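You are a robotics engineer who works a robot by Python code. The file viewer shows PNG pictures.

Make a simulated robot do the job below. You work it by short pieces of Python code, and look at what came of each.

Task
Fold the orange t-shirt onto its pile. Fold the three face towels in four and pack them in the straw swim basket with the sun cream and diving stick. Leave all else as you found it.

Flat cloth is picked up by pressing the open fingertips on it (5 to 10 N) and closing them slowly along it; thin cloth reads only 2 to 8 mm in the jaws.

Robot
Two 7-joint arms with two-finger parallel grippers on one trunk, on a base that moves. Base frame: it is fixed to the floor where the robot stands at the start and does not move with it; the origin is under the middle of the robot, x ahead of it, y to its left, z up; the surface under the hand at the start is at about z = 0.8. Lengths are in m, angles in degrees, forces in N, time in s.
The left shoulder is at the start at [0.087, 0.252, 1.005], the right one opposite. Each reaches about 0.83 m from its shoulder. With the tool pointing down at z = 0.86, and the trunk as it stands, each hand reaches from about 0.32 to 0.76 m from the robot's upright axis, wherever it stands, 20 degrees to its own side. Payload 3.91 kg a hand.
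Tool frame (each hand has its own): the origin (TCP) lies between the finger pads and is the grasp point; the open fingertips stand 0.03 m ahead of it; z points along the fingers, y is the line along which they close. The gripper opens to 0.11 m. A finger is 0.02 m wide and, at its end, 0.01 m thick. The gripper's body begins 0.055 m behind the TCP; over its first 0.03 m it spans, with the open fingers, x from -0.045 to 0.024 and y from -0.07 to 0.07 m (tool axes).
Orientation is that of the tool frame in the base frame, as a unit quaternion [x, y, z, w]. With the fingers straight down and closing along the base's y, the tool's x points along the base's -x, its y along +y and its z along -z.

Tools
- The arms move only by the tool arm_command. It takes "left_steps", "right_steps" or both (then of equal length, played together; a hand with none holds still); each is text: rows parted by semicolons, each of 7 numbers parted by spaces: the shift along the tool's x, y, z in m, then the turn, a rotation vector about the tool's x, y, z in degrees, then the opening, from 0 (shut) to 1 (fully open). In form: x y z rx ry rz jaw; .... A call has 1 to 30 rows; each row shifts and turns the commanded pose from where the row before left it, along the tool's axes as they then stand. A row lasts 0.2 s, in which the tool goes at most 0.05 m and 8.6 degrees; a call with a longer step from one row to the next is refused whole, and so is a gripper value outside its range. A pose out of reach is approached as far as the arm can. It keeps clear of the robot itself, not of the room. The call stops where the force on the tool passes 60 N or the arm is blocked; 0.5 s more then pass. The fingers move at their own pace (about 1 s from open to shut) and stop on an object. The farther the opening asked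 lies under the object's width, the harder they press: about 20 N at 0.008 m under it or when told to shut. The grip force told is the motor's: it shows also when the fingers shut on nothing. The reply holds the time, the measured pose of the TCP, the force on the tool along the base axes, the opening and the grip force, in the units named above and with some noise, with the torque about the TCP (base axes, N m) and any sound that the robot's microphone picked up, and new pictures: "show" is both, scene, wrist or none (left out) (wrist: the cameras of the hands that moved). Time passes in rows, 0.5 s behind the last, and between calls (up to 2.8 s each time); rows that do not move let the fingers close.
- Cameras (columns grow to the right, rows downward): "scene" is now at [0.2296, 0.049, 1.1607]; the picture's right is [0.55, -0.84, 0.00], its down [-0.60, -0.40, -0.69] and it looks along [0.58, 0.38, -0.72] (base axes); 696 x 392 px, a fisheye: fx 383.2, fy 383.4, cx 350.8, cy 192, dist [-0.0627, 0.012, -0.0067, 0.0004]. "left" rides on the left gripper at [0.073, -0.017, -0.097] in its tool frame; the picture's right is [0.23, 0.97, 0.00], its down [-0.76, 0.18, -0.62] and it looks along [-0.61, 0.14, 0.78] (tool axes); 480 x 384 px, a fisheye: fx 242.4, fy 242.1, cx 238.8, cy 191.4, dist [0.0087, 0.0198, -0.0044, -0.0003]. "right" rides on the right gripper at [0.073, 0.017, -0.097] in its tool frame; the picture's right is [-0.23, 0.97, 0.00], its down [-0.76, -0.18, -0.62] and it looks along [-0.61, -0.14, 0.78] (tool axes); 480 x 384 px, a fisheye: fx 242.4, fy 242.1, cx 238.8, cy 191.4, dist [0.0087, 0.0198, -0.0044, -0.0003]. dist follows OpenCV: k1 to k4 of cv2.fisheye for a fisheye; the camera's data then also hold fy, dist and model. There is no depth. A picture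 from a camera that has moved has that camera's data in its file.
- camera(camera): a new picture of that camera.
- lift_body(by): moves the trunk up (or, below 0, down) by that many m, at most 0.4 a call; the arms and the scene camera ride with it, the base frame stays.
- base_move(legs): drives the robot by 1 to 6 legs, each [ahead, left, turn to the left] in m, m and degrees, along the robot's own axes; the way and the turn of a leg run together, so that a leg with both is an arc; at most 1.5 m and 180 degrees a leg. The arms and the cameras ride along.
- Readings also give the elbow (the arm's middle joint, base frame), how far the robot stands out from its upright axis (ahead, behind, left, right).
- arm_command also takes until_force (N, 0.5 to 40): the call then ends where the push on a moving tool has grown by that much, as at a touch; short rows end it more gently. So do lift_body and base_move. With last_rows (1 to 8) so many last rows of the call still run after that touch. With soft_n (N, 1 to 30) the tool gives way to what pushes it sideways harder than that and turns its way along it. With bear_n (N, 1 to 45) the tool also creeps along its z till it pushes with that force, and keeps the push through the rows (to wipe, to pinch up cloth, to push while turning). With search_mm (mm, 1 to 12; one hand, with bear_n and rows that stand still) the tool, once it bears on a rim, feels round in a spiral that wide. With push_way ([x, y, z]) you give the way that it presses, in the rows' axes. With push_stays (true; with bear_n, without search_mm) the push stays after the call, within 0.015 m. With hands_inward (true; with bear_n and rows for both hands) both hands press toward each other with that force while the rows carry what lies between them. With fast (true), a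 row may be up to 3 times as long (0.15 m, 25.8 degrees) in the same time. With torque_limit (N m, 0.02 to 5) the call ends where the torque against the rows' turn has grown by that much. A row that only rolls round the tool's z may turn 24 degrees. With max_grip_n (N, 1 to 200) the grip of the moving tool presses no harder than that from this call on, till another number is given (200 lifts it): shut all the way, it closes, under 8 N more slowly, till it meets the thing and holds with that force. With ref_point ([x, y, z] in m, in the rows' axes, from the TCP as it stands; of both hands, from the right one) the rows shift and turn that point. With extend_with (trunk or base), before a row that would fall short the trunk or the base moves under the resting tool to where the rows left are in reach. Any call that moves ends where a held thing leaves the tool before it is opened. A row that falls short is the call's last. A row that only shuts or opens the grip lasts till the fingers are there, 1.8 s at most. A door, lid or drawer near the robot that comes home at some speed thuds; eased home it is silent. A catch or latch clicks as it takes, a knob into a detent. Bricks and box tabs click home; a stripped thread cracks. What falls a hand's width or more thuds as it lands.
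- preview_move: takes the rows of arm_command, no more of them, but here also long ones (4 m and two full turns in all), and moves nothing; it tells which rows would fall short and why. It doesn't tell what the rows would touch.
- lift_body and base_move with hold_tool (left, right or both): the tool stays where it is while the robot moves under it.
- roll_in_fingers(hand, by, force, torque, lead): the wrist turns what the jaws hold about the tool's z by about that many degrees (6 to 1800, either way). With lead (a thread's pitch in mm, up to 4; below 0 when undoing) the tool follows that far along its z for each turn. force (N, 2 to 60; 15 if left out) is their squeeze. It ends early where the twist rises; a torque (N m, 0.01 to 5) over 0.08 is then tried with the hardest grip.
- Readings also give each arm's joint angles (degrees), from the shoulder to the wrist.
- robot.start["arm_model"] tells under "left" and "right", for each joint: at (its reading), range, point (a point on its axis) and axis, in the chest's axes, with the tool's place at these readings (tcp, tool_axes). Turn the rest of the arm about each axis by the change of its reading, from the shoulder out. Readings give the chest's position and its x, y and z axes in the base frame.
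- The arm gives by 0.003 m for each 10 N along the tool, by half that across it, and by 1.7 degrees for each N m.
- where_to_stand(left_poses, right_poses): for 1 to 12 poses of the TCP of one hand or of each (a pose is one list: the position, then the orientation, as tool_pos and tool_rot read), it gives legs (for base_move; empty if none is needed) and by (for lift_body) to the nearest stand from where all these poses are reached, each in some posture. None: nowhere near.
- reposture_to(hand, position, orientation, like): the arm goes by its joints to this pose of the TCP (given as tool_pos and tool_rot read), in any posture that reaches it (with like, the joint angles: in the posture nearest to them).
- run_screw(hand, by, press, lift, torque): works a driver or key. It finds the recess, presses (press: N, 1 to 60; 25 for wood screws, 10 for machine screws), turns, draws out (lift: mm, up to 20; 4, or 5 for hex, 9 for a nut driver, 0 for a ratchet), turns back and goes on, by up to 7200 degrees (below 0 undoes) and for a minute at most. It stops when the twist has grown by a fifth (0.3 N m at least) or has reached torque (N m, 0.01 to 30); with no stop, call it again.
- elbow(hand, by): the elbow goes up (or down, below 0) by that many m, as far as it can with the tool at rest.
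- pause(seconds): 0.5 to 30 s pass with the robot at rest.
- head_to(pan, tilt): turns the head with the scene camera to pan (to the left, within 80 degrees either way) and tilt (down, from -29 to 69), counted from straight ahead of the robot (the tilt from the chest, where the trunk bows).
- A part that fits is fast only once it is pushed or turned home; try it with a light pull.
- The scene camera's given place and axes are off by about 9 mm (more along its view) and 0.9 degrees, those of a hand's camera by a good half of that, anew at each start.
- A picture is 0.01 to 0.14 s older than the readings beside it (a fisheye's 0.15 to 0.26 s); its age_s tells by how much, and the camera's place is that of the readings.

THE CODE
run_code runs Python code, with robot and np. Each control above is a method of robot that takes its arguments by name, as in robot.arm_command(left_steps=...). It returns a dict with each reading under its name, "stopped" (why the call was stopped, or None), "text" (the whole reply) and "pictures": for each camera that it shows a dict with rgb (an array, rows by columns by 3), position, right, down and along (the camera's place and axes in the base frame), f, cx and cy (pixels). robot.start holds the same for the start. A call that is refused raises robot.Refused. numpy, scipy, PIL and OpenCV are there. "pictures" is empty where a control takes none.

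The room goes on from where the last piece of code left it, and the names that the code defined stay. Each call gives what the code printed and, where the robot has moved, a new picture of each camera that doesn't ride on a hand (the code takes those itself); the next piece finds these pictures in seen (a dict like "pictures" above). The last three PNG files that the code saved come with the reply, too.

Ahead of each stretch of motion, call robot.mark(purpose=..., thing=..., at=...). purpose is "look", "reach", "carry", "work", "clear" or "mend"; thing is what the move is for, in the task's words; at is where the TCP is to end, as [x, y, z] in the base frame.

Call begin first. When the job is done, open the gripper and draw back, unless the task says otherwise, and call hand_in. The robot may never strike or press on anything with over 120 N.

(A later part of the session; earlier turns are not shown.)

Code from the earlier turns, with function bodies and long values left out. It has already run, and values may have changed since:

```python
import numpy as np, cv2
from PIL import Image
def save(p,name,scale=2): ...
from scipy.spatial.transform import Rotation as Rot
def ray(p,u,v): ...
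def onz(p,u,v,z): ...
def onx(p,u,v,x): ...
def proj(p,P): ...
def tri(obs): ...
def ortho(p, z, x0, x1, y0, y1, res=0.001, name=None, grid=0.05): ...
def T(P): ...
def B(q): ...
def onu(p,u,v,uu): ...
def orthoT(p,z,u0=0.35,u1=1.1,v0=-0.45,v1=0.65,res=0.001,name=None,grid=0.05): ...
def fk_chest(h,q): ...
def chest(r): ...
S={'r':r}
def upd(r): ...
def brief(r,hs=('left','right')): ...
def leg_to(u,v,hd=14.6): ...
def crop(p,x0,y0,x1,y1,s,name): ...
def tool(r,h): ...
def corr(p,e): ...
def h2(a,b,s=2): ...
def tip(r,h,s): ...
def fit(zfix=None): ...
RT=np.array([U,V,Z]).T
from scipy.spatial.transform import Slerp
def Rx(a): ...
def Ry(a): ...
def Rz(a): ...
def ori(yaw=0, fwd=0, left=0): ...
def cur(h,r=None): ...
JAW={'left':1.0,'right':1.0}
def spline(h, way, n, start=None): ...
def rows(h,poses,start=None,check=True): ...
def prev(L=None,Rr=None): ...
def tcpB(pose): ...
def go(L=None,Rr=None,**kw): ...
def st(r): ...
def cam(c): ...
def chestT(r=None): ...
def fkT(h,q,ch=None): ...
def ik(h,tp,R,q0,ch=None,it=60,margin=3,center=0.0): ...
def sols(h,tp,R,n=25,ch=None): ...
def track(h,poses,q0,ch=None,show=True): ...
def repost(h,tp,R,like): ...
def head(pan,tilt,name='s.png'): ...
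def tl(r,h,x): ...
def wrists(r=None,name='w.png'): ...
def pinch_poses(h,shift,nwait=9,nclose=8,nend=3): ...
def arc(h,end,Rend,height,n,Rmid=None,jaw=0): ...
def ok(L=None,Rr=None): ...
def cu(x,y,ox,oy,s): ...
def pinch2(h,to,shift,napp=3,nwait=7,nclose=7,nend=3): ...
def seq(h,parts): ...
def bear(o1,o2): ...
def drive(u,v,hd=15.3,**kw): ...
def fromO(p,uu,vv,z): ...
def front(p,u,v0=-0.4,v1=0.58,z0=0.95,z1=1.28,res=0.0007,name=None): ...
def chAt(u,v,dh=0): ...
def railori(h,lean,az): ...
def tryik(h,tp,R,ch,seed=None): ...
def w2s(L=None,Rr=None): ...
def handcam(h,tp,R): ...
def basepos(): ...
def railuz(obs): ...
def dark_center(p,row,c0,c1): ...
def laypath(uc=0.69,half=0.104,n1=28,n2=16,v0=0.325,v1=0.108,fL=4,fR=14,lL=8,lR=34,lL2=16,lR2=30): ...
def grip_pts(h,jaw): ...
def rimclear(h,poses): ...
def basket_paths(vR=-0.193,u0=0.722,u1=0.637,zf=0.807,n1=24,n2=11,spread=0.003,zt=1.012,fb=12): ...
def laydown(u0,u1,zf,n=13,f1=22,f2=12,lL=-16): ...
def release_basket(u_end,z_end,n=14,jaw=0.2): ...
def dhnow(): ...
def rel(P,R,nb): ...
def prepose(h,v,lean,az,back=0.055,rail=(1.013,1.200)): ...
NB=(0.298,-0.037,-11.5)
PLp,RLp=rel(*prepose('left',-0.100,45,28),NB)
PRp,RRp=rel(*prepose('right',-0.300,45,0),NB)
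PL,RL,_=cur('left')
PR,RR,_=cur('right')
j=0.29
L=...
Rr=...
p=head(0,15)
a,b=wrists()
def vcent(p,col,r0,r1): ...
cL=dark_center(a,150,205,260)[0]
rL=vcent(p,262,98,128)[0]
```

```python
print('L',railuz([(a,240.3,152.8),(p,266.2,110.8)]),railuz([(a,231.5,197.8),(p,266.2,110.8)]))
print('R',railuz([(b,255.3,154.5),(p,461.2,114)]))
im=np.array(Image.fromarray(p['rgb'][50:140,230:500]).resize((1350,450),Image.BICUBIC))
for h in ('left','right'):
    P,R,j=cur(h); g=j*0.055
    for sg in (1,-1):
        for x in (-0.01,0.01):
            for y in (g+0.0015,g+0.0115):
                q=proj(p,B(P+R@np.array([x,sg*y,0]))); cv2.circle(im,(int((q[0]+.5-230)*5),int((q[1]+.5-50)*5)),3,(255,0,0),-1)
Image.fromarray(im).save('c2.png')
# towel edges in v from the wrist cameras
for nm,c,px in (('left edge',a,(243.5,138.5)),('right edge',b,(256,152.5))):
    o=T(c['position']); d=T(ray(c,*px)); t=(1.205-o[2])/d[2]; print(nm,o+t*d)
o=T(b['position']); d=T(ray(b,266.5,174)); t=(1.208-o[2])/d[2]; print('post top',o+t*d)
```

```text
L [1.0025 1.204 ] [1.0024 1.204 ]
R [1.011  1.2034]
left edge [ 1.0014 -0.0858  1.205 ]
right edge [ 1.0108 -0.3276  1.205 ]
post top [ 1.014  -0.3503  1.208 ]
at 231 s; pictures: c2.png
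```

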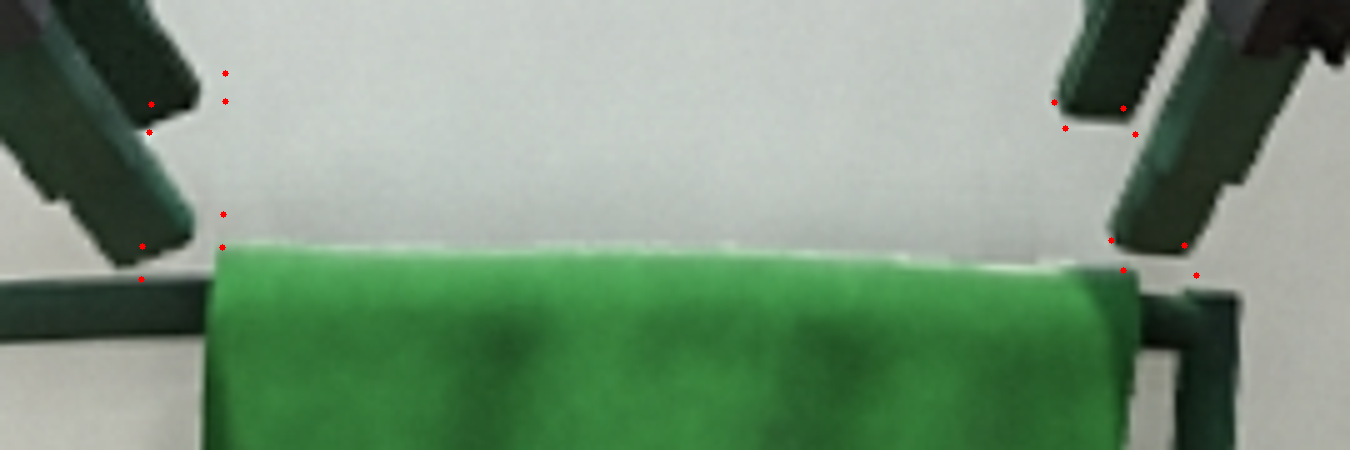

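```python
def rail_at(c,px,z):
    o=T(c['position']); d=T(ray(c,*px)); t=(z-o[2])/d[2]; return (o+t*d)[0]
RAIL={'left':(rail_at(a,(240.3,152.8),1.200),1.200),'right':(rail_at(b,(255.3,154.5),1.199),1.199)}; print(RAIL)
for h,c in (('left',a),('right',b)):
    P,R,j=cur(h); print(h,[proj(c,B(P+R@np.array([0.01,sg*(j*.055+.0015),0]))).round(1)*6+3-np.array([190,100])*6 for sg in (1,-1)])
lean=45; dn=np.array([np.sin(np.radians(lean)),0,-np.cos(np.radians(lean))]); nn=np.array([np.cos(np.radians(lean)),0,np.sin(np.radians(lean))])
VG={'left':-0.108,'right':-0.303}; AZ={'left':28,'right':0}
def railpt(h,d,off=0): return np.array([RAIL[h][0],VG[h],RAIL[h][1]])+d*dn+off*nn
def slidein(h,deep=0.015,n=10):
    R=railori(h,lean,AZ[h]); return spline(h,[(0.4,railpt(h,deep)-(0.02+deep)/(R[:,2]@dn)*R[:,2],R,0.33),(1,railpt(h,deep),R,0.33)],n)
L,Rr=slidein('left'),slidein('right'); print(L[3][0],L[-1][0],Rr[3][0],Rr[-1][0],ok(L,Rr))
```

```text
{'left': (np.float64(1.0056082708604732), 1.2), 'right': (np.float64(1.0147997852016482), 1.199)}
left [array([488.4, 277.8]), array([122.4, 204. ])]
right [array([541.8, 180.6]), array([120.6, 273. ])]
every row is in reach
[ 0.9915 -0.0894  1.2141] [ 1.0162 -0.108   1.1894] [ 1.0007 -0.303   1.2131] [ 1.0254 -0.303   1.1884] True
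at 231 s; pictures: scene
```

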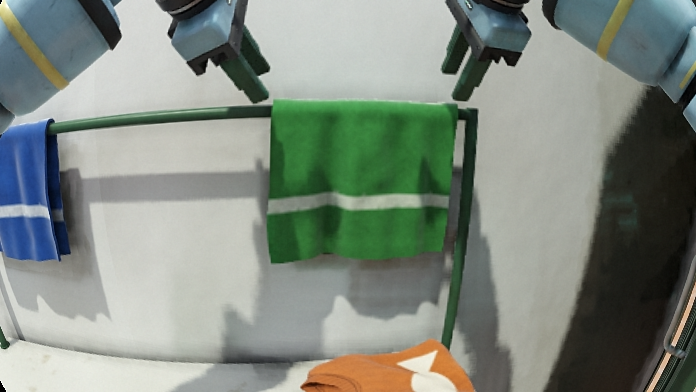

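```python
RAIL={'left':(1.0093,1.200),'right':(1.0135,1.199)}
L,Rr=slidein('left'),slidein('right')
if ok(L,Rr):
    robot.mark(purpose='reach',thing='green face towel',at=tcpB(L[-1]))
    r=go(L,Rr,until_force=4)
a,b=wrists()
```

```text
every row is in reach
t 234.7 stopped None chest [ 0.369 -0.05   1.019]
  left tip [ 1.0202 -0.108   1.1886] z [ 0.62 -0.47 -0.63] F [-0.1, -0.8, 0.0] gap 0.0348 gf 0.1 q [147.8, 15.5, -66.2, 59.2, -103.6, 78.1, -44.9] elb [0.74 0.2  1.14]
  right tip [ 1.0239 -0.3028  1.1879] z [ 0.71  0.   -0.71] F [-0.3, -0.3, 0.1] gap 0.0367 gf 0.0 q [154.0, 6.5, -75.2, 33.8, -102.1, 80.6, -72.7] elb [ 0.62 -0.37  1.17]
  >> left joints allow a turn about the tool's z of: [120.0, -220.0]
  >> right joints allow a turn about the tool's z of: [240.0, -100.0]
at 235 s; pictures: scene, w.png
```

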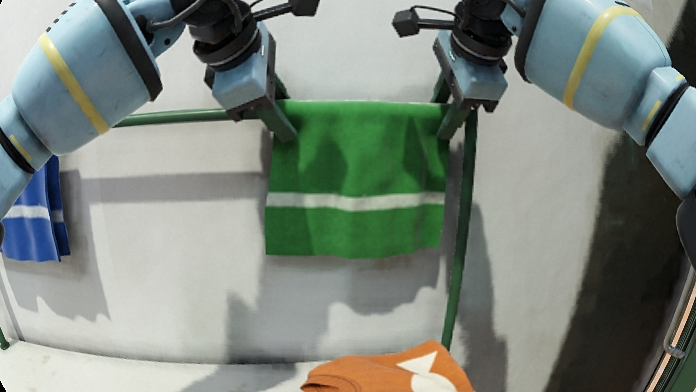

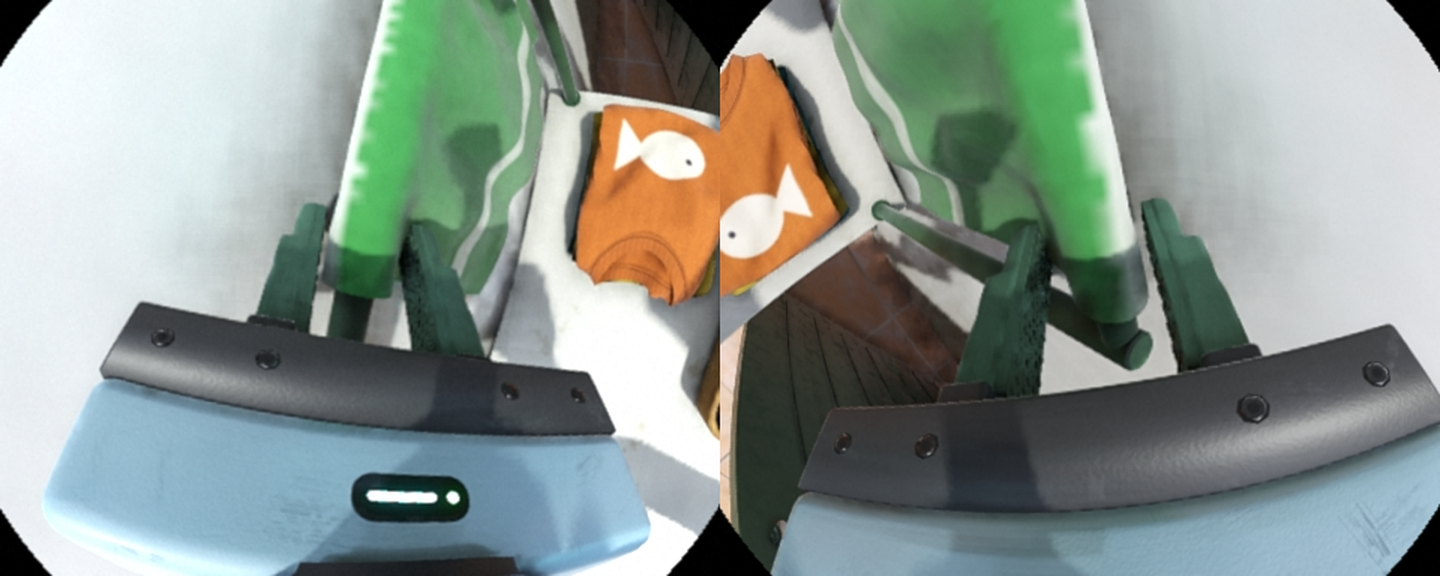

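```python
def dragrows(h,deep=0.015,off=-0.004,d1=0.004):
    R=railori(h,lean,AZ[h]); o=[(railpt(h,deep,off*s),R,0) for s in (0.5,1,1,1,1)]
    return o+[(railpt(h,deep+(d1-deep)*s,off),R,0) for s in np.linspace(0,1,6)[1:]]
L,Rr=dragrows('left'),dragrows('right')
if ok(L,Rr):
    robot.mark(purpose='work',thing='green face towel',at=tcpB(L[-1]))
    r=go(L,Rr,max_grip_n=3)
a,b=wrists()
```

```text
every row is in reach
t 238.2 stopped None chest [ 0.37  -0.05   1.019]
  left tip [ 1.0122 -0.1068  1.195 ] z [ 0.63 -0.47 -0.62] F [5.5, 0.6, 3.0] gap 0.0278 gf 3.2 q [148.3, 16.4, -66.1, 61.7, -103.9, 78.6, -43.0] elb [0.74 0.2  1.15]
  right tip [ 1.0161 -0.3029  1.1939] z [ 0.71  0.   -0.7 ] F [4.8, 1.8, 3.6] gap 0.0273 gf 3.1 q [154.3, 9.0, -75.2, 39.0, -102.3, 81.2, -70.0] elb [ 0.61 -0.38  1.17]
  >> left joints allow a turn about the tool's z of: [130.0, -220.0]
  >> right joints allow a turn about the tool's z of: [240.0, -100.0]
at 239 s; pictures: scene, w.png
```

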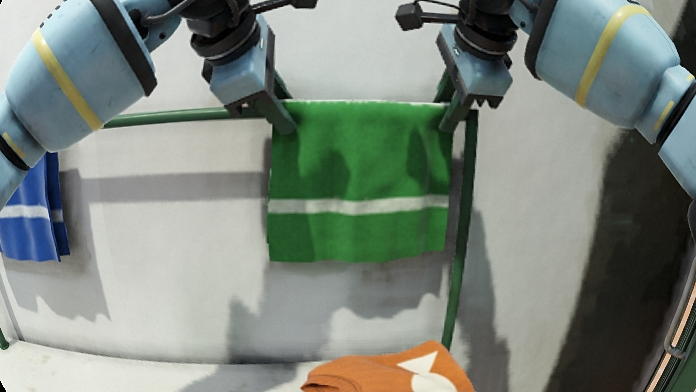

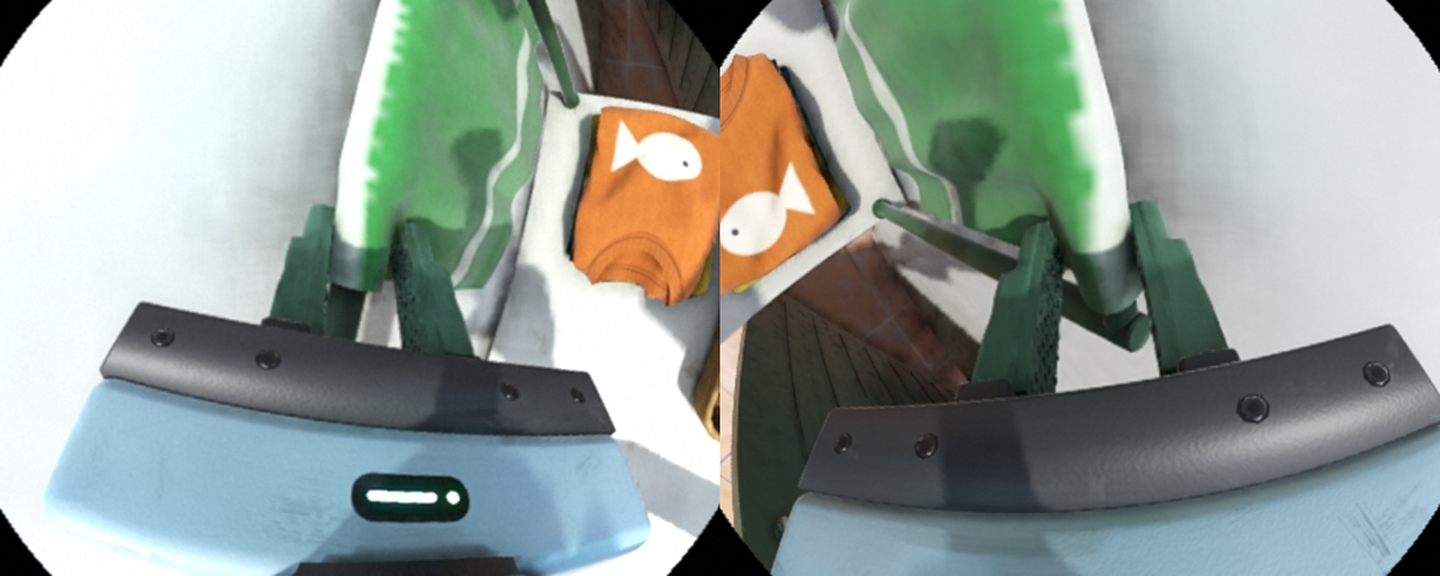

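```python
def pullrows(h,off0=-0.004,off=-0.0003,d1=0.004):
    R=railori(h,lean,AZ[h]); o=[(railpt(h,d1,off0+(off-off0)*s),R,0) for s in (0.4,0.8,1,1)]
    return o+[(railpt(h,d1-0.0016*i,off),R,0) for i in range(1,18)]
def gofrom(L,Rr,sL,sR,**kw):
    kw['left_steps']=rows('left',L,start=sL); kw['right_steps']=rows('right',Rr,start=sR)
    r=upd(robot.arm_command(**kw)); JAW['left']=L[-1][2]; JAW['right']=Rr[-1][2]; st(r); return r
sL,sR=L[-1],Rr[-1]
L,Rr=pullrows('left'),pullrows('right')
if ok(L,Rr):
    robot.mark(purpose='work',thing='green face towel',at=tcpB(L[-1]))
    r=gofrom(L,Rr,sL,sR,max_grip_n=7)
a,b=wrists()
```

```text
every row is in reach
t 243.6 stopped None chest [ 0.369 -0.05   1.018]
  left tip [ 0.9923 -0.1087  1.2169] z [ 0.63 -0.47 -0.62] F [-0.7, -1.5, 0.4] gap 0.007 gf 10.0 q [150.7, 15.8, -65.4, 61.8, -102.8, 81.1, -42.3] elb [0.73 0.2  1.16]
  right tip [ 0.9968 -0.3029  1.2156] z [ 0.71 -0.   -0.71] F [-0.1, -0.2, -0.2] gap 0.0062 gf 6.3 q [156.6, 9.5, -74.8, 39.7, -101.5, 84.3, -69.4] elb [ 0.61 -0.38  1.19]
  >> left joints allow a turn about the tool's z of: [130.0, -220.0]
  >> right joints allow a turn about the tool's z of: [240.0, -100.0]
at 244 s; pictures: scene, w.png
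```

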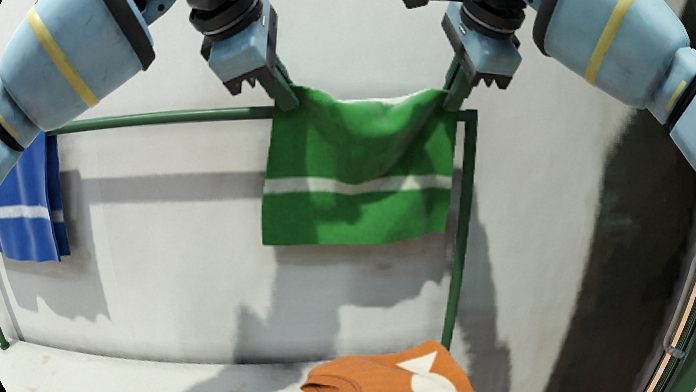

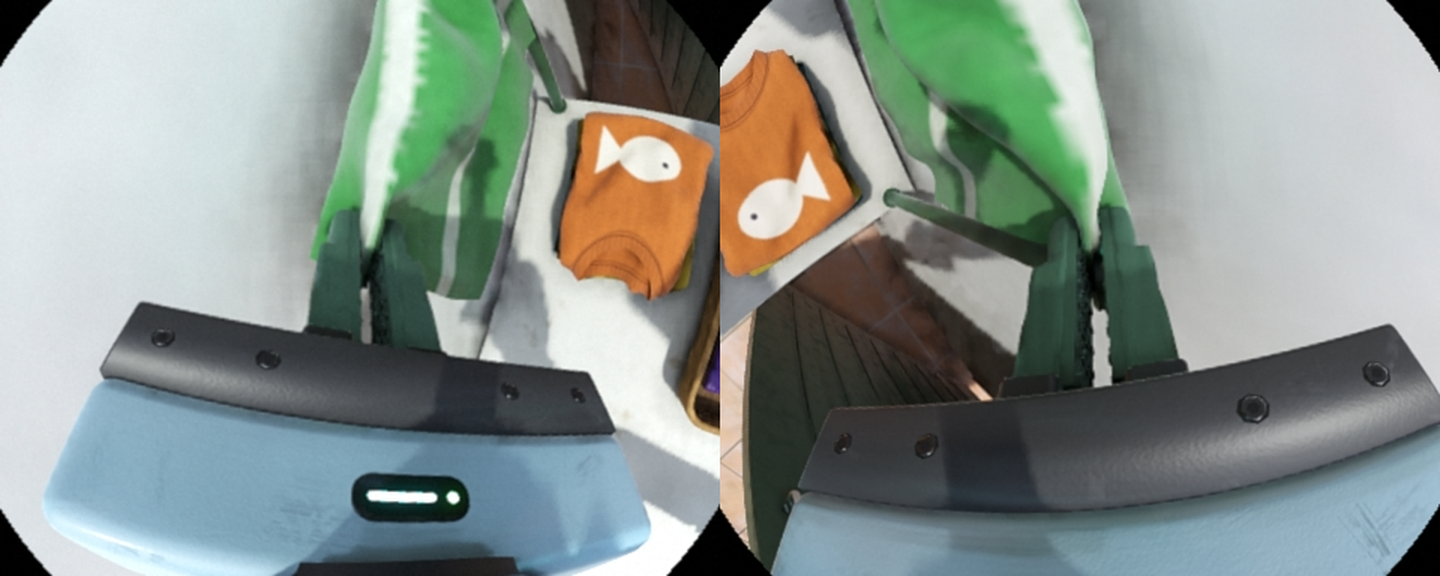

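```python
def liftpath(h,v,az,az2,n=14):
    return spline(h,[(0.5,[0.945,v,1.31],railori(h,54,az),0),(1,[0.875,v,1.385],railori(h,64,az2),0)],n)
L=liftpath('left',-0.104,26,24); Rr=liftpath('right',-0.306,0,2)
ch=(T(S['r']['chest position']),RT.T@np.array(S['r']['chest axes']).T)
res=track('right',Rr[1::3],S['r']['right_joint angles'])
if ok(L,Rr) and min(x[3][3][1] for x in res)>-0.41:
    robot.mark(purpose='carry',thing='green face towel',at=tcpB(L[-1]))
    r=go(L,Rr,max_grip_n=15)
a,b=wrists()
```

```text
[ 0.984 -0.304  1.245] [ 158.   10.  -71.   41. -104.   86.  -69.] err 0.000 0.0 elb [ 0.6  -0.38  1.19] wr [ 0.82 -0.3   1.39]
   [ 0.961 -0.306  1.285] [ 160.   12.  -67.   45. -107.   88.  -68.] err 0.000 0.0 elb [ 0.59 -0.39  1.21] wr [ 0.79 -0.31  1.42]
   [ 0.936 -0.306  1.322] [ 161.   14.  -62.   49. -111.   90.  -67.] err 0.000 0.0 elb [ 0.58 -0.4   1.21] wr [ 0.76 -0.31  1.45]
   [ 0.907 -0.306  1.355] [ 162.   16.  -57.   54. -113.   92.  -65.] err 0.000 0.0 elb [ 0.57 -0.42  1.22] wr [ 0.72 -0.31  1.47]
   [ 0.875 -0.306  1.385] [ 163.   18.  -53.   60. -116.   94.  -63.] err 0.000 0.0 elb [ 0.56 -0.43  1.22] wr [ 0.68 -0.31  1.48]
every row is in reach
at 244 s; pictures: scene, w.png
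```

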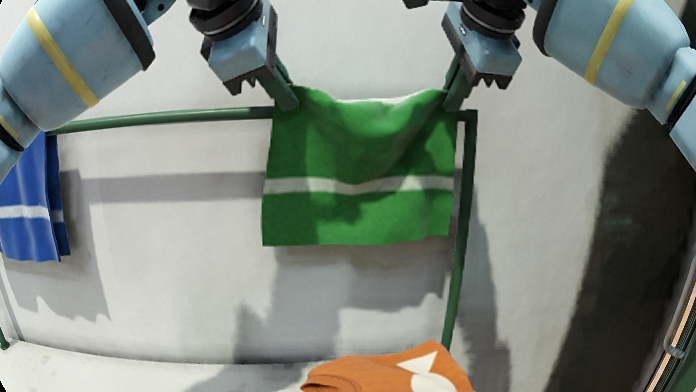

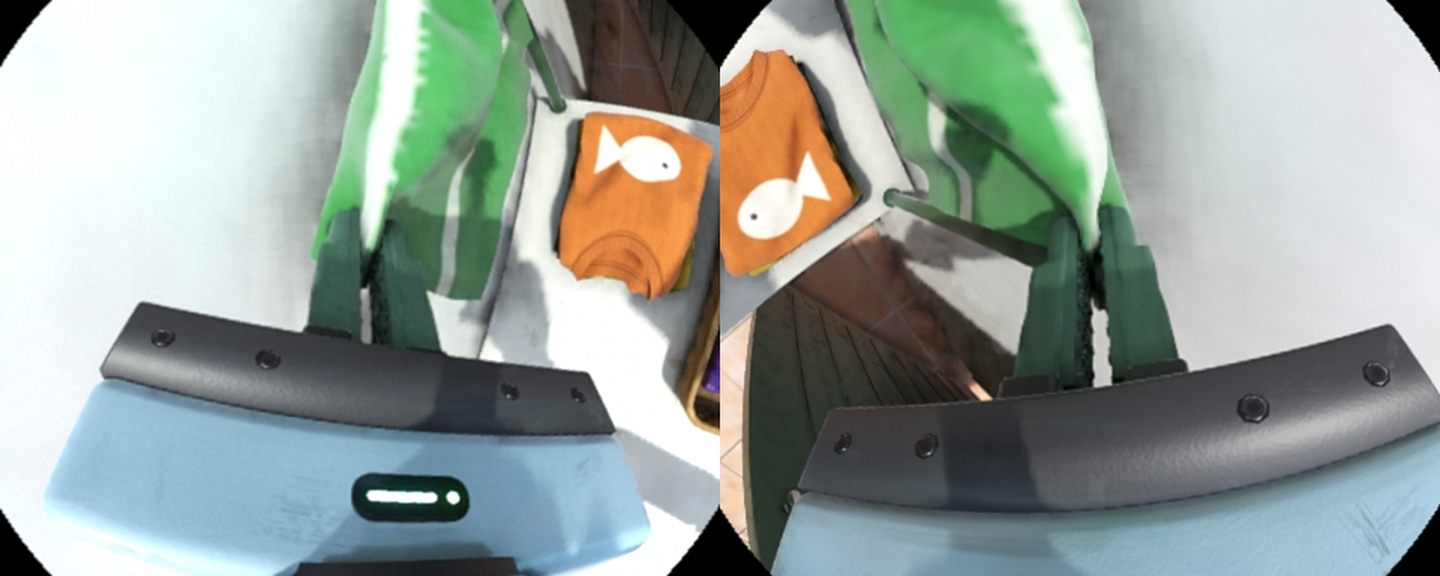

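```python
def liftpath(h,v,az,az2,dv=0.045,n=14):
    return spline(h,[(0.5,[0.948,v+0.3*dv,1.31],railori(h,54,az),0),(1,[0.885,v+dv,1.388],railori(h,64,az2),0)],n)
L=liftpath('left',-0.104,26,22); Rr=liftpath('right',-0.306,0,2)
res=track('right',Rr[1::3],S['r']['right_joint angles'])
if ok(L,Rr) and min(x[3][3][1] for x in res)>-0.41:
    robot.mark(purpose='carry',thing='green face towel',at=tcpB(L[-1]))
    r=go(L,Rr,max_grip_n=15)
a,b=wrists()
```

```text
[ 0.984 -0.302  1.244] [ 158.   10.  -71.   41. -104.   86.  -69.] err 0.000 0.0 elb [ 0.6  -0.38  1.19] wr [ 0.82 -0.3   1.39]
   [ 0.963 -0.297  1.285] [ 160.   11.  -67.   44. -107.   87.  -68.] err 0.000 0.0 elb [ 0.59 -0.39  1.21] wr [ 0.79 -0.3   1.42]
   [ 0.94  -0.29   1.322] [ 162.   12.  -63.   47. -111.   89.  -66.] err 0.000 0.0 elb [ 0.58 -0.39  1.21] wr [ 0.76 -0.29  1.45]
   [ 0.914 -0.278  1.356] [ 163.   12.  -58.   52. -114.   91.  -64.] err 0.000 0.0 elb [ 0.57 -0.39  1.22] wr [ 0.72 -0.28  1.47]
   [ 0.885 -0.261  1.388] [ 164.   12.  -53.   56. -117.   93.  -61.] err 0.000 0.0 elb [ 0.57 -0.39  1.23] wr [ 0.69 -0.27  1.48]
every row is in reach
t 247.7 stopped None chest [ 0.369 -0.05   1.018]
  left tip [ 0.8868 -0.0591  1.3879] z [ 0.83 -0.38 -0.41] F [0.2, -1.5, -0.2] gap 0.0057 gf 16.4 q [166.4, 15.1, -57.4, 65.7, -113.2, 94.1, -43.1] elb [0.68 0.21 1.23]
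  right tip [ 0.8852 -0.2619  1.3878] z [ 0.9   0.04 -0.44] F [0.1, -0.1, -0.5] gap 0.0052 gf 20.1 q [166.0, 13.4, -57.9, 55.9, -113.2, 90.8, -60.5] elb [ 0.56 -0.4   1.23]
  >> left joints allow a turn about the tool's z of: [130.0, -230.0]
  >> right joints allow a turn about the tool's z of: [250.0, -110.0]
at 248 s; pictures: scene, w.png
```

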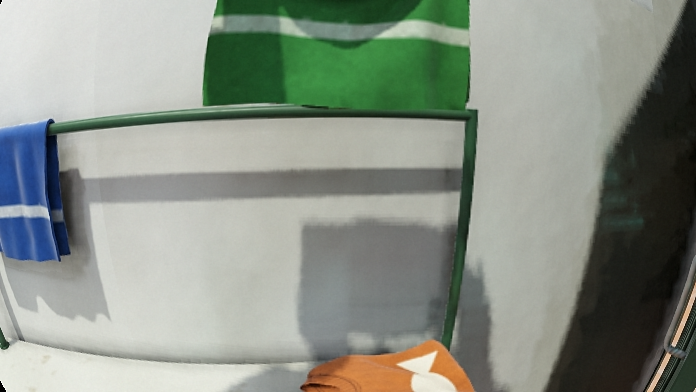

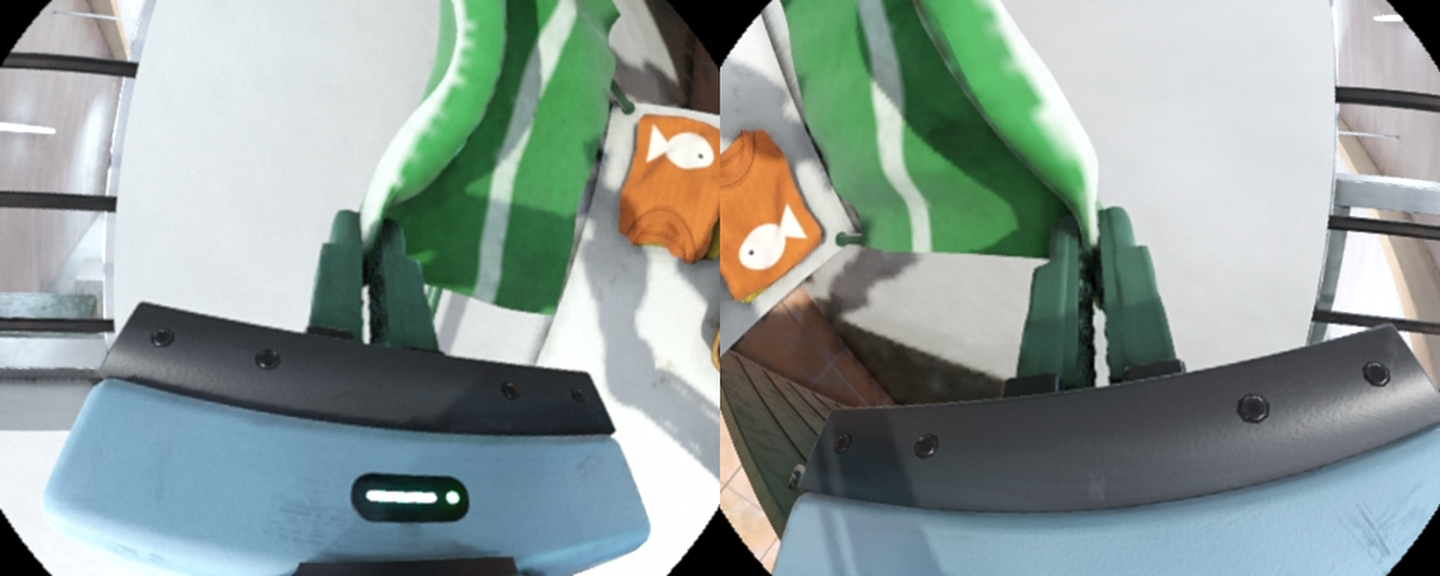

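```python
robot.mark(purpose='carry',thing='green face towel',at=[round(float(x),3) for x in B([0.72,0.19,1.40])])
r=drive(0.15,0.10)
p=head(5,42)
LA,RA,LB,RB=laypath(uc=0.69,half=0.107,lR2=12)
print(rimclear('right',RA+RB),rimclear('left',LA+LB)); print(ok(LA,RA))
for x,y in list(zip(LA+LB,RA+RB))[3::4]: print(x[0],x[1][:,2].round(2),y[0],y[1][:,2].round(2))
```

```text
base [0.1487 0.1016] 15.5
t 250.5 stopped None chest [0.221 0.098 1.018]
  left tip [0.7298 0.1908 1.3881] z [ 0.89 -0.21 -0.41] F [0.3, -1.3, -0.1] gap 0.0057 gf 16.4 q [166.4, 15.2, -57.4, 65.8, -113.2, 94.1, -43.3] elb [0.47 0.41 1.23]
  right tip [ 0.7681 -0.0081  1.3878] z [ 0.87  0.21 -0.44] F [-0.3, 0.1, -0.3] gap 0.0052 gf 20.1 q [166.0, 13.4, -57.9, 56.0, -113.3, 90.7, -60.3] elb [ 0.48 -0.21  1.23]
0.0093 0.0251
every row is in reach
True
[0.7321 0.2022 1.2838] [ 0.79 -0.2  -0.57] [ 0.7615 -0.0014  1.2838] [ 0.75  0.18 -0.64]
[0.7373 0.2243 1.1345] [ 0.66 -0.22 -0.71] [0.7466 0.0155 1.1345] [ 0.58  0.12 -0.8 ]
[0.7467 0.2554 1.0892] [ 0.5  -0.25 -0.83] [0.7224 0.0444 1.0892] [ 0.39  0.08 -0.92]
[0.7602 0.3    1.0683] [ 0.31 -0.25 -0.92] [0.6841 0.0999 1.0683] [ 0.19  0.1  -0.98]
[0.7778 0.3342 1.0503] [ 0.13 -0.18 -0.98] [0.6408 0.1699 1.0503] [ 0.05  0.21 -0.98]
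[0.7945 0.3417 1.0315] [ 0.03 -0.03 -1.  ] [0.6038 0.2446 1.0315] [ 0.04  0.39 -0.92]
[0.797 0.33  1.015] [ 0.07  0.14 -0.99] [0.583 0.33  1.015] [ 0.24  0.54 -0.8 ]
[0.797  0.2823 0.9685] [ 0.07  0.14 -0.99] [0.583  0.2823 0.9685] [ 0.24  0.54 -0.8 ]
[0.797  0.2177 0.9179] [ 0.08  0.16 -0.98] [0.583  0.2177 0.9179] [ 0.24  0.49 -0.84]
[0.797 0.158 0.868] [ 0.1   0.27 -0.96] [0.583 0.158 0.868] [ 0.24  0.2  -0.95]
[0.797 0.108 0.826] [ 0.1   0.27 -0.96] [0.583 0.108 0.826] [ 0.24  0.2  -0.95]
at 253 s; pictures: scene, s.png
```

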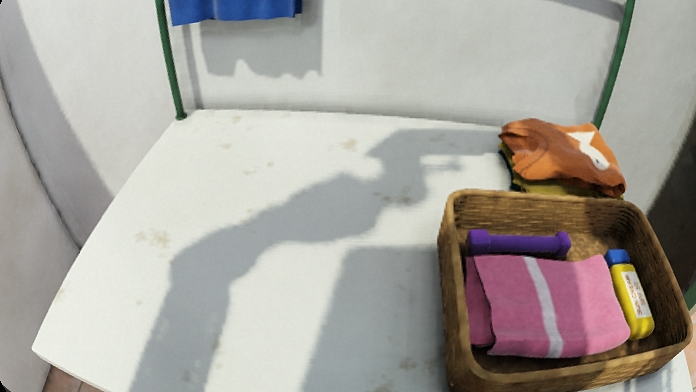

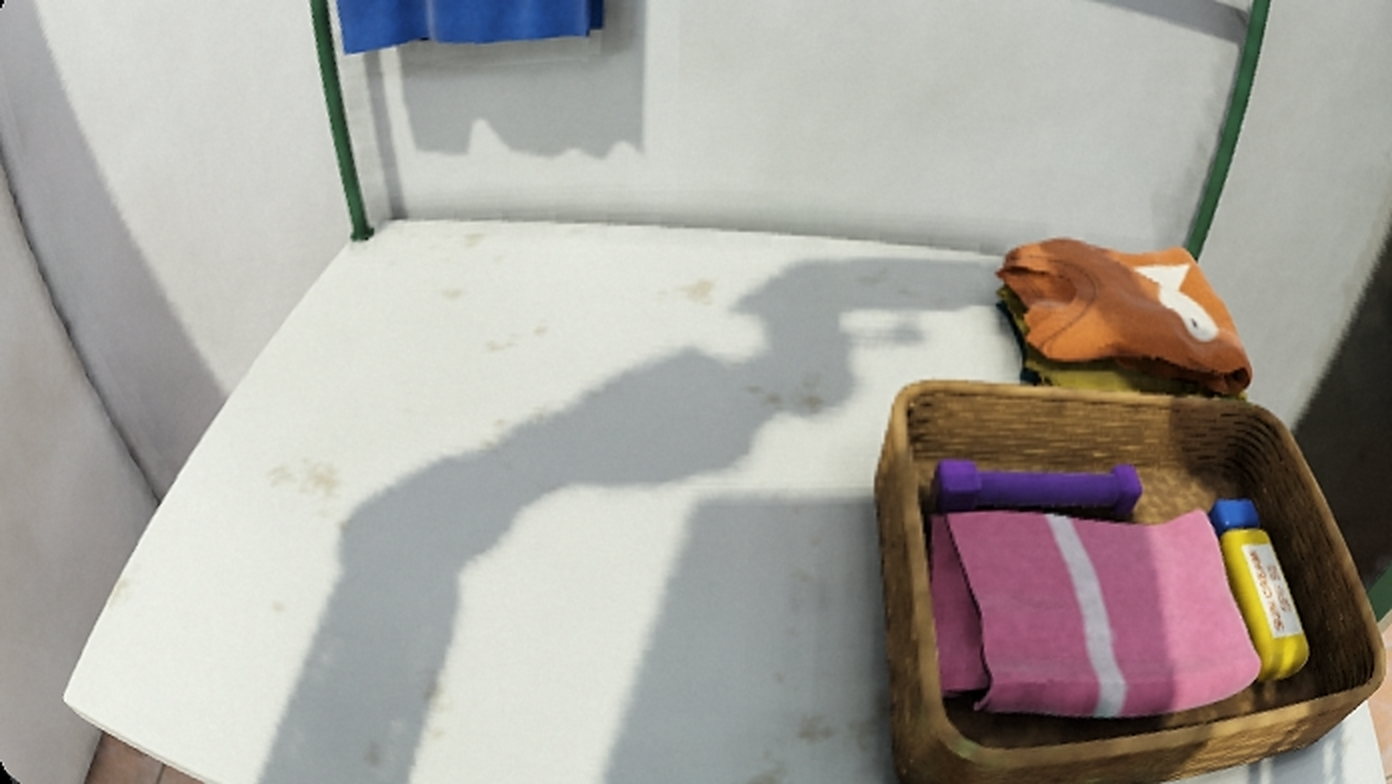

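```python
LA,RA,LB,RB=laypath(uc=0.69,half=0.105,lR2=12)
if ok(LA,RA):
    robot.mark(purpose='carry',thing='green face towel',at=tcpB(LA[-1]))
    r=go(LA,RA)
a,b=wrists()
```

```text
every row is in reach
t 259.7 stopped None chest [0.221 0.098 1.018]
  left tip [0.7947 0.3296 1.0152] z [ 0.07  0.14 -0.99] F [0.2, 0.4, -0.2] gap 0.0057 gf 16.5 q [147.6, 22.4, -89.2, 57.2, -86.4, 110.2, -146.3] elb [0.53 0.45 1.13]
  right tip [0.5868 0.3302 1.0153] z [ 0.24  0.54 -0.8 ] F [-0.1, -0.1, -0.1] gap 0.0052 gf 19.7 q [143.5, -6.4, -75.5, 87.3, -91.8, 71.7, 103.4] elb [ 0.55 -0.09  1.12]
  >> left joints allow a turn about the tool's z of: [20.0, -320.0]
  >> right joints allow a turn about the tool's z of: [70.0, -270.0]
at 260 s; pictures: scene, w.png
```

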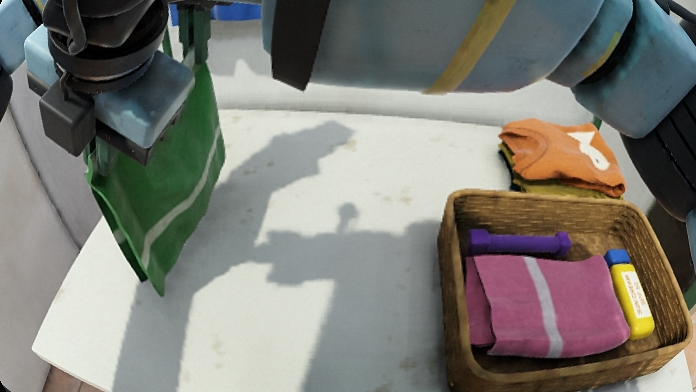

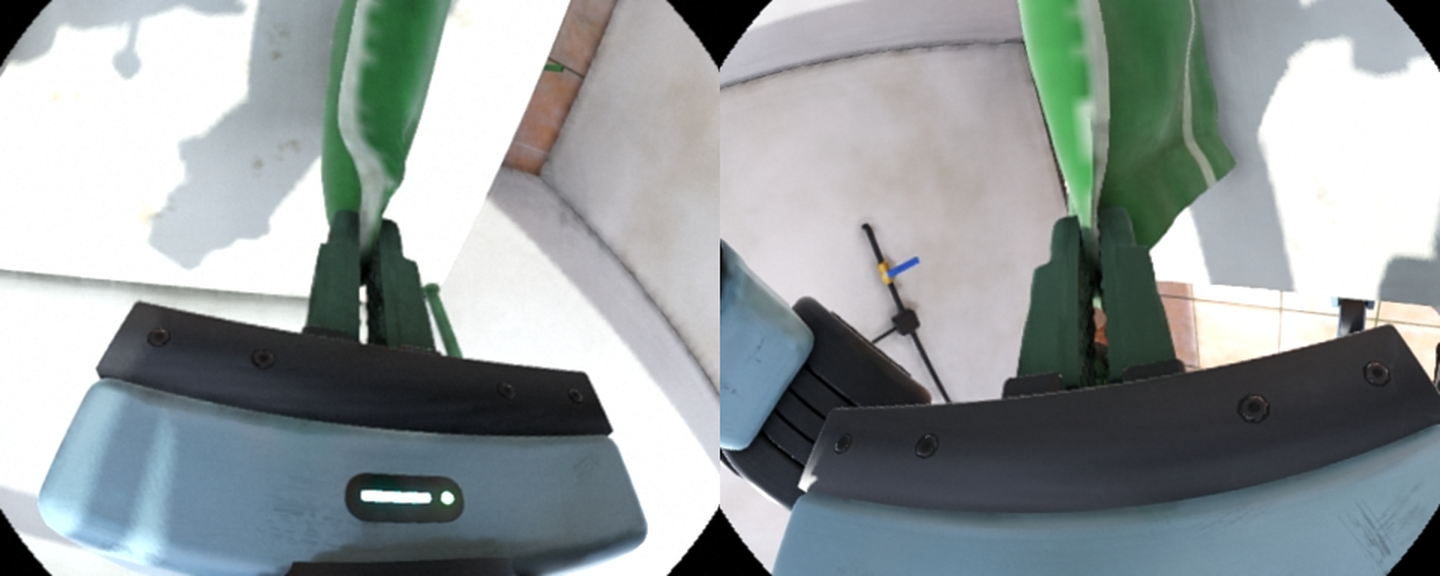

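```python
def laysecond(uL,uR,v0=0.33,v1=0.116,lL2=20,lR2=17,n=16):
    out=[]
    for h,u,Rb in (('left',uL,ori(0,6,lL2)),('right',uR,ori(-180,14,lR2))):
        P,Ra,_=cur(h)
        out.append(spline(h,[(0.15,[u,v0-0.022,0.986],Ra,0),(0.45,[u,v0-0.095,0.926],Ra,0),(0.75,[u,v1+0.05,0.866],Rb,0),(1,[u,v1,0.826],Rb,0)],n))
    return out
LB,RB=laysecond(0.795,0.5835)
print(rimclear('right',RB),rimclear('left',LB))
if rimclear('right',RB)>0.005 and ok(LB,RB):
    robot.mark(purpose='work',thing='green face towel',at=tcpB(LB[-1]))
    r=go(LB,RB)
a,b=wrists()
```

```text
0.0071 0.0239
every row is in reach
t 264.6 stopped None chest [0.221 0.098 1.018]
  left tip [0.795  0.1162 0.8261] z [ 0.11  0.34 -0.93] F [-0.4, -0.2, 0.2] gap 0.0057 gf 15.7 q [131.5, -9.8, -98.3, 42.7, -96.3, 99.7, -130.5] elb [0.56 0.26 1.04]
  right tip [0.5824 0.1154 0.826 ] z [ 0.24  0.28 -0.93] F [1.1, 0.6, -0.1] gap 0.0052 gf 20.4 q [132.6, 22.7, -92.5, 123.1, -101.8, 73.1, 105.7] elb [ 0.55 -0.25  1.04]
  >> left joints allow a turn about the tool's z of: [40.0, -300.0]
  >> right joints allow a turn about the tool's z of: [70.0, -280.0]
at 265 s; pictures: scene, w.png
```

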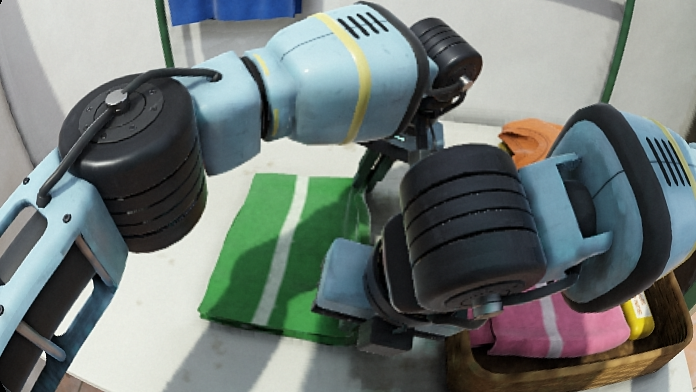

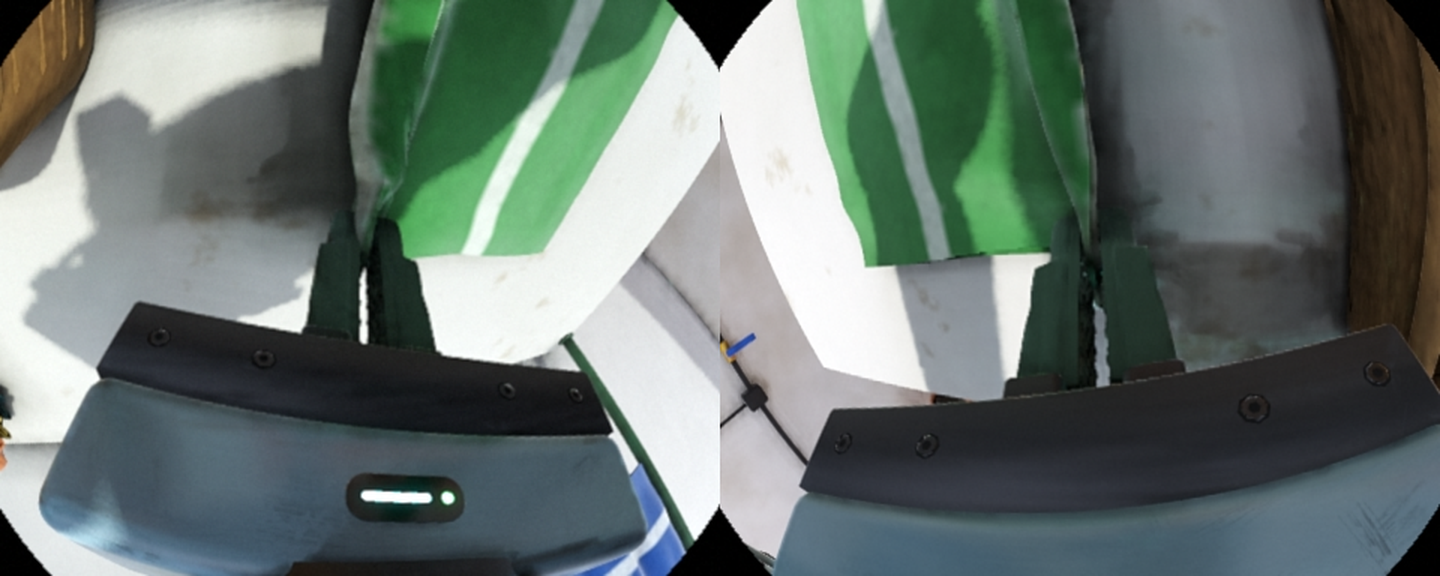

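```python
def release_table(vLh=0.275,vRh=0.095,uh=0.69,zh=0.90,n1=9,n2=19):
    out=[]
    for h,yaw,f in (('left',0,6),('right',-180,14)):
        P,R,_=cur(h)
        A=spline(h,[(0.25,P+[0,-0.002,0],R,0.16),(0.75,P+[0,-0.022,0.001],ori(yaw,f,8 if h=='left' else 3),0.18),(1,P+[0,-0.030,0.012],ori(yaw,f,6 if h=='left' else 0),0.18)],n1)
        if h=='left': Bq=spline(h,[(0.17,P+[0,-0.018,0.06],ori(5,f,4),0.2),(0.6,[0.745,0.235,0.93],ori(52,3,-10),0.33),(1,[uh,vLh,zh],ori(90,0,-22),0.41)],n2,A[-1])
        else: Bq=spline(h,[(0.17,P+[0,-0.032,0.06],ori(-176,f,0),0.2),(0.6,[0.62,0.075,0.925],ori(-132,8,4),0.33),(1,[uh,vRh,zh],ori(-90,0,8),0.41)],n2,A[-1])
        out.append(A+Bq)
    return out
L,Rr=release_table()
def handclear(L,Rr):
    from scipy.spatial.distance import cdist
    return round(min(cdist(np.array(x[0])+grip_pts('left',x[2])@x[1].T,np.array(y[0])+grip_pts('right',y[2])@y[1].T).min() for x,y in zip(L,Rr)),3)
print(rimclear('right',Rr),rimclear('left',L),handclear(L,Rr))
if rimclear('right',Rr)>0.004 and handclear(L,Rr)>0.02 and ok(L,Rr):
    robot.mark(purpose='clear',thing='green face towel',at=tcpB(L[-1]))
    r=go(L,Rr)
a,b=wrists()
```

```text
0.0051 0.0232 0.023
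every row is in reach
t 270.8 stopped None chest [0.22  0.097 1.02 ]
  left tip [0.6904 0.2755 0.9009] z [-0.   -0.37 -0.93] F [0.3, 0.3, -0.1] gap 0.0458 gf 0.1 q [130.4, 47.1, -80.4, 98.1, -71.1, 85.4, -37.3] elb [0.48 0.57 1.03]
  right tip [0.6894 0.0952 0.9001] z [-0.    0.13 -0.99] F [0.2, -0.3, 0.3] gap 0.0455 gf 0.0 q [133.5, 14.6, -82.4, 84.2, -80.3, 93.1, -19.0] elb [ 0.56 -0.21  1.06]
  >> left joints allow a turn about the tool's z of: [130.0, -230.0]
  >> right joints allow a turn about the tool's z of: [210.0, -150.0]
at 271 s; pictures: scene, w.png
```

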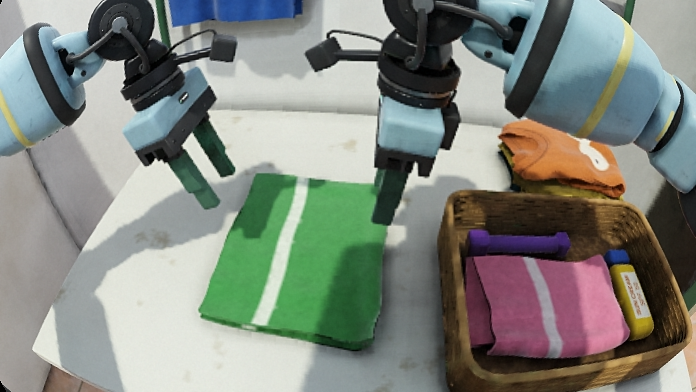

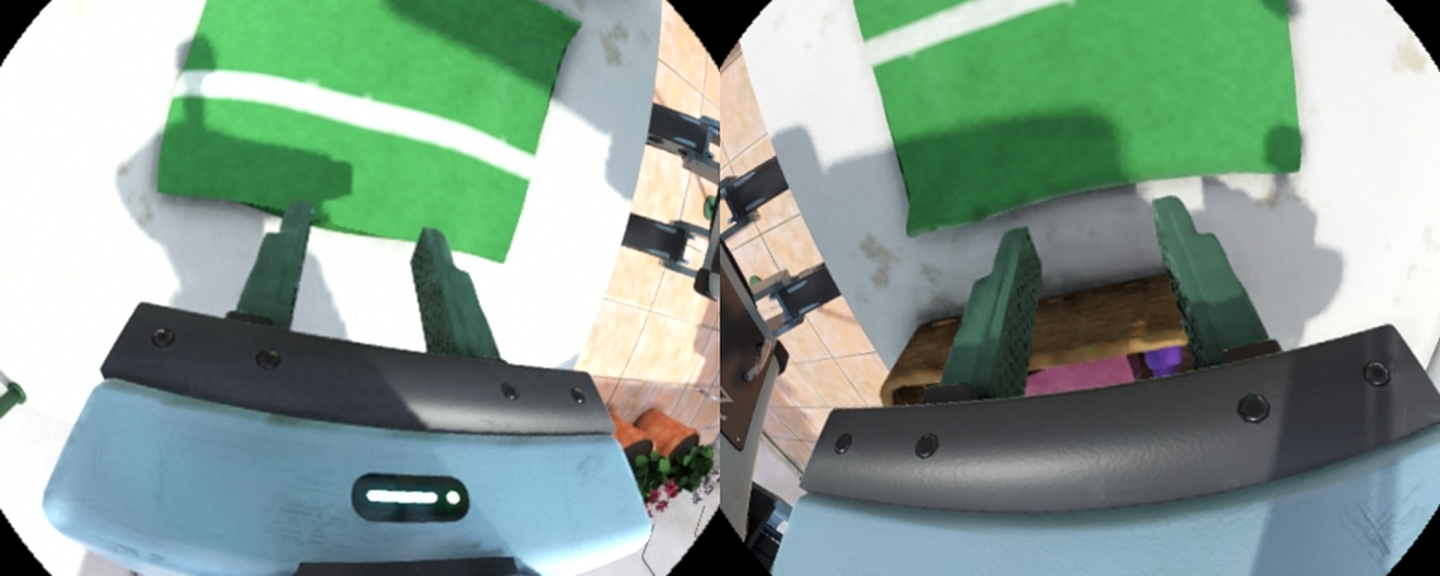

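```python
p=cam('scene')
ims=[orthoT(c,0.812,0.52,0.87,0.02,0.34,0.0007) for c in (p,a,b)]
Image.fromarray(np.hstack(ims)).save('o.png')
```

```text
at 271 s; pictures: o.png
```

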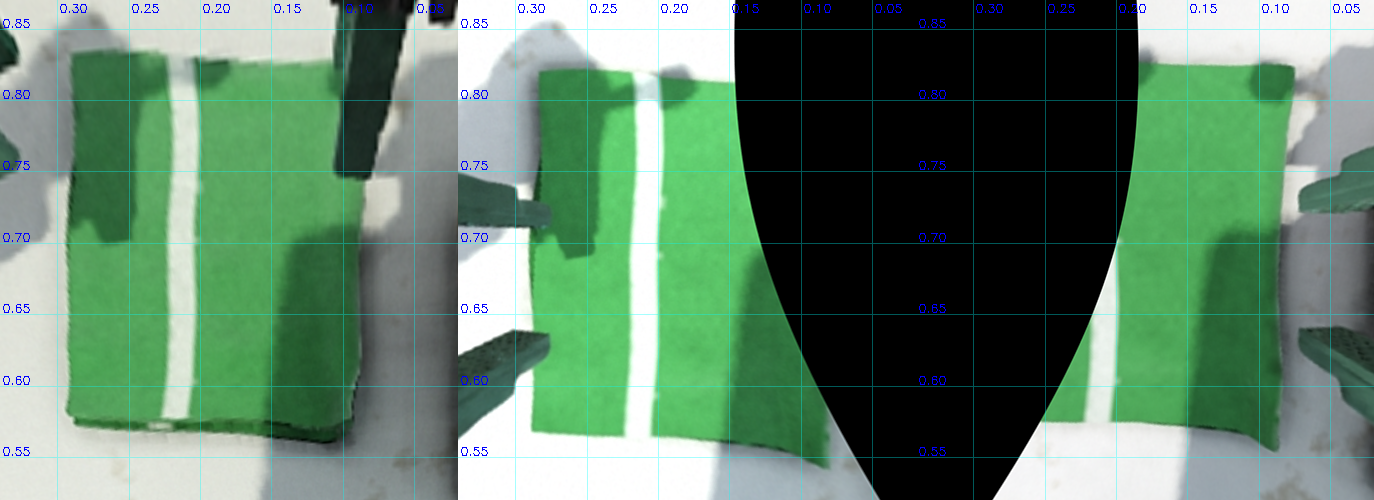

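```python
def midpinch(uL,vL,uR,vR):
    RL=ori(90,0,-22); RR=ori(-90,0,8)
    tL=np.array([uL,vL,0.812]); tR=np.array([uR,vR,0.808])
    L=spline('left',[(1,tL-0.014*RL[:,2],RL,0.41)],6); Rr=spline('right',[(1,tR-0.014*RR[:,2],RR,0.41)],6)
    if not ok(L,Rr): return
    robot.mark(purpose='reach',thing=THING,at=tcpB((tL,RL)))
    r=go(L,Rr,max_grip_n=200)
    if r['stopped']: return
    L=pinch2('left',tL-0.006*RL[:,2],[0,0,0],napp=2,nwait=6,nclose=10); Rr=pinch2('right',tR-0.006*RR[:,2],[0,0,0],napp=2,nwait=6,nclose=10)
    return go(L,Rr,bear_n=8)
THING='green face towel'
r=midpinch(0.693,0.268,0.695,0.108)
a,b=wrists()
```

```text
every row is in reach
t 272.6 stopped None chest [0.22  0.097 1.02 ]
  left tip [0.6933 0.2736 0.8239] z [ 0.   -0.37 -0.93] F [0.4, 0.3, -0.1] gap 0.0458 gf 0.2 q [122.5, 48.1, -82.7, 100.3, -77.6, 77.9, -38.9] elb [0.48 0.58 1.  ]
  right tip [0.6957 0.1067 0.8224] z [-0.    0.14 -0.99] F [-0.1, -0.1, 0.1] gap 0.0455 gf 0.0 q [126.6, 13.8, -86.2, 84.5, -86.4, 86.5, -19.2] elb [ 0.57 -0.2   1.02]
  >> left joints allow a turn about the tool's z of: [130.0, -210.0]
  >> right joints allow a turn about the tool's z of: [190.0, -150.0]
t 283.8 stopped None chest [0.22  0.097 1.02 ]
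  left tip [0.6937 0.2655 0.8152] z [ 0.01 -0.38 -0.92] F [1.6, 0.1, 10.3] gap 0.0078 gf 18.3 q [121.0, 47.4, -82.5, 100.3, -78.5, 76.6, -38.9] elb [0.48 0.57 0.99]
  right tip [0.6947 0.1091 0.8073] z [ 0.    0.14 -0.99] F [-0.3, 1.7, 7.2] gap 0.0065 gf 6.8 q [125.1, 13.7, -86.9, 84.8, -87.9, 85.2, -18.8] elb [ 0.57 -0.2   1.01]
  >> left joints allow a turn about the tool's z of: [130.0, -210.0]
  >> right joints allow a turn about the tool's z of: [190.0, -150.0]
at 284 s; pictures: scene, w.png
```

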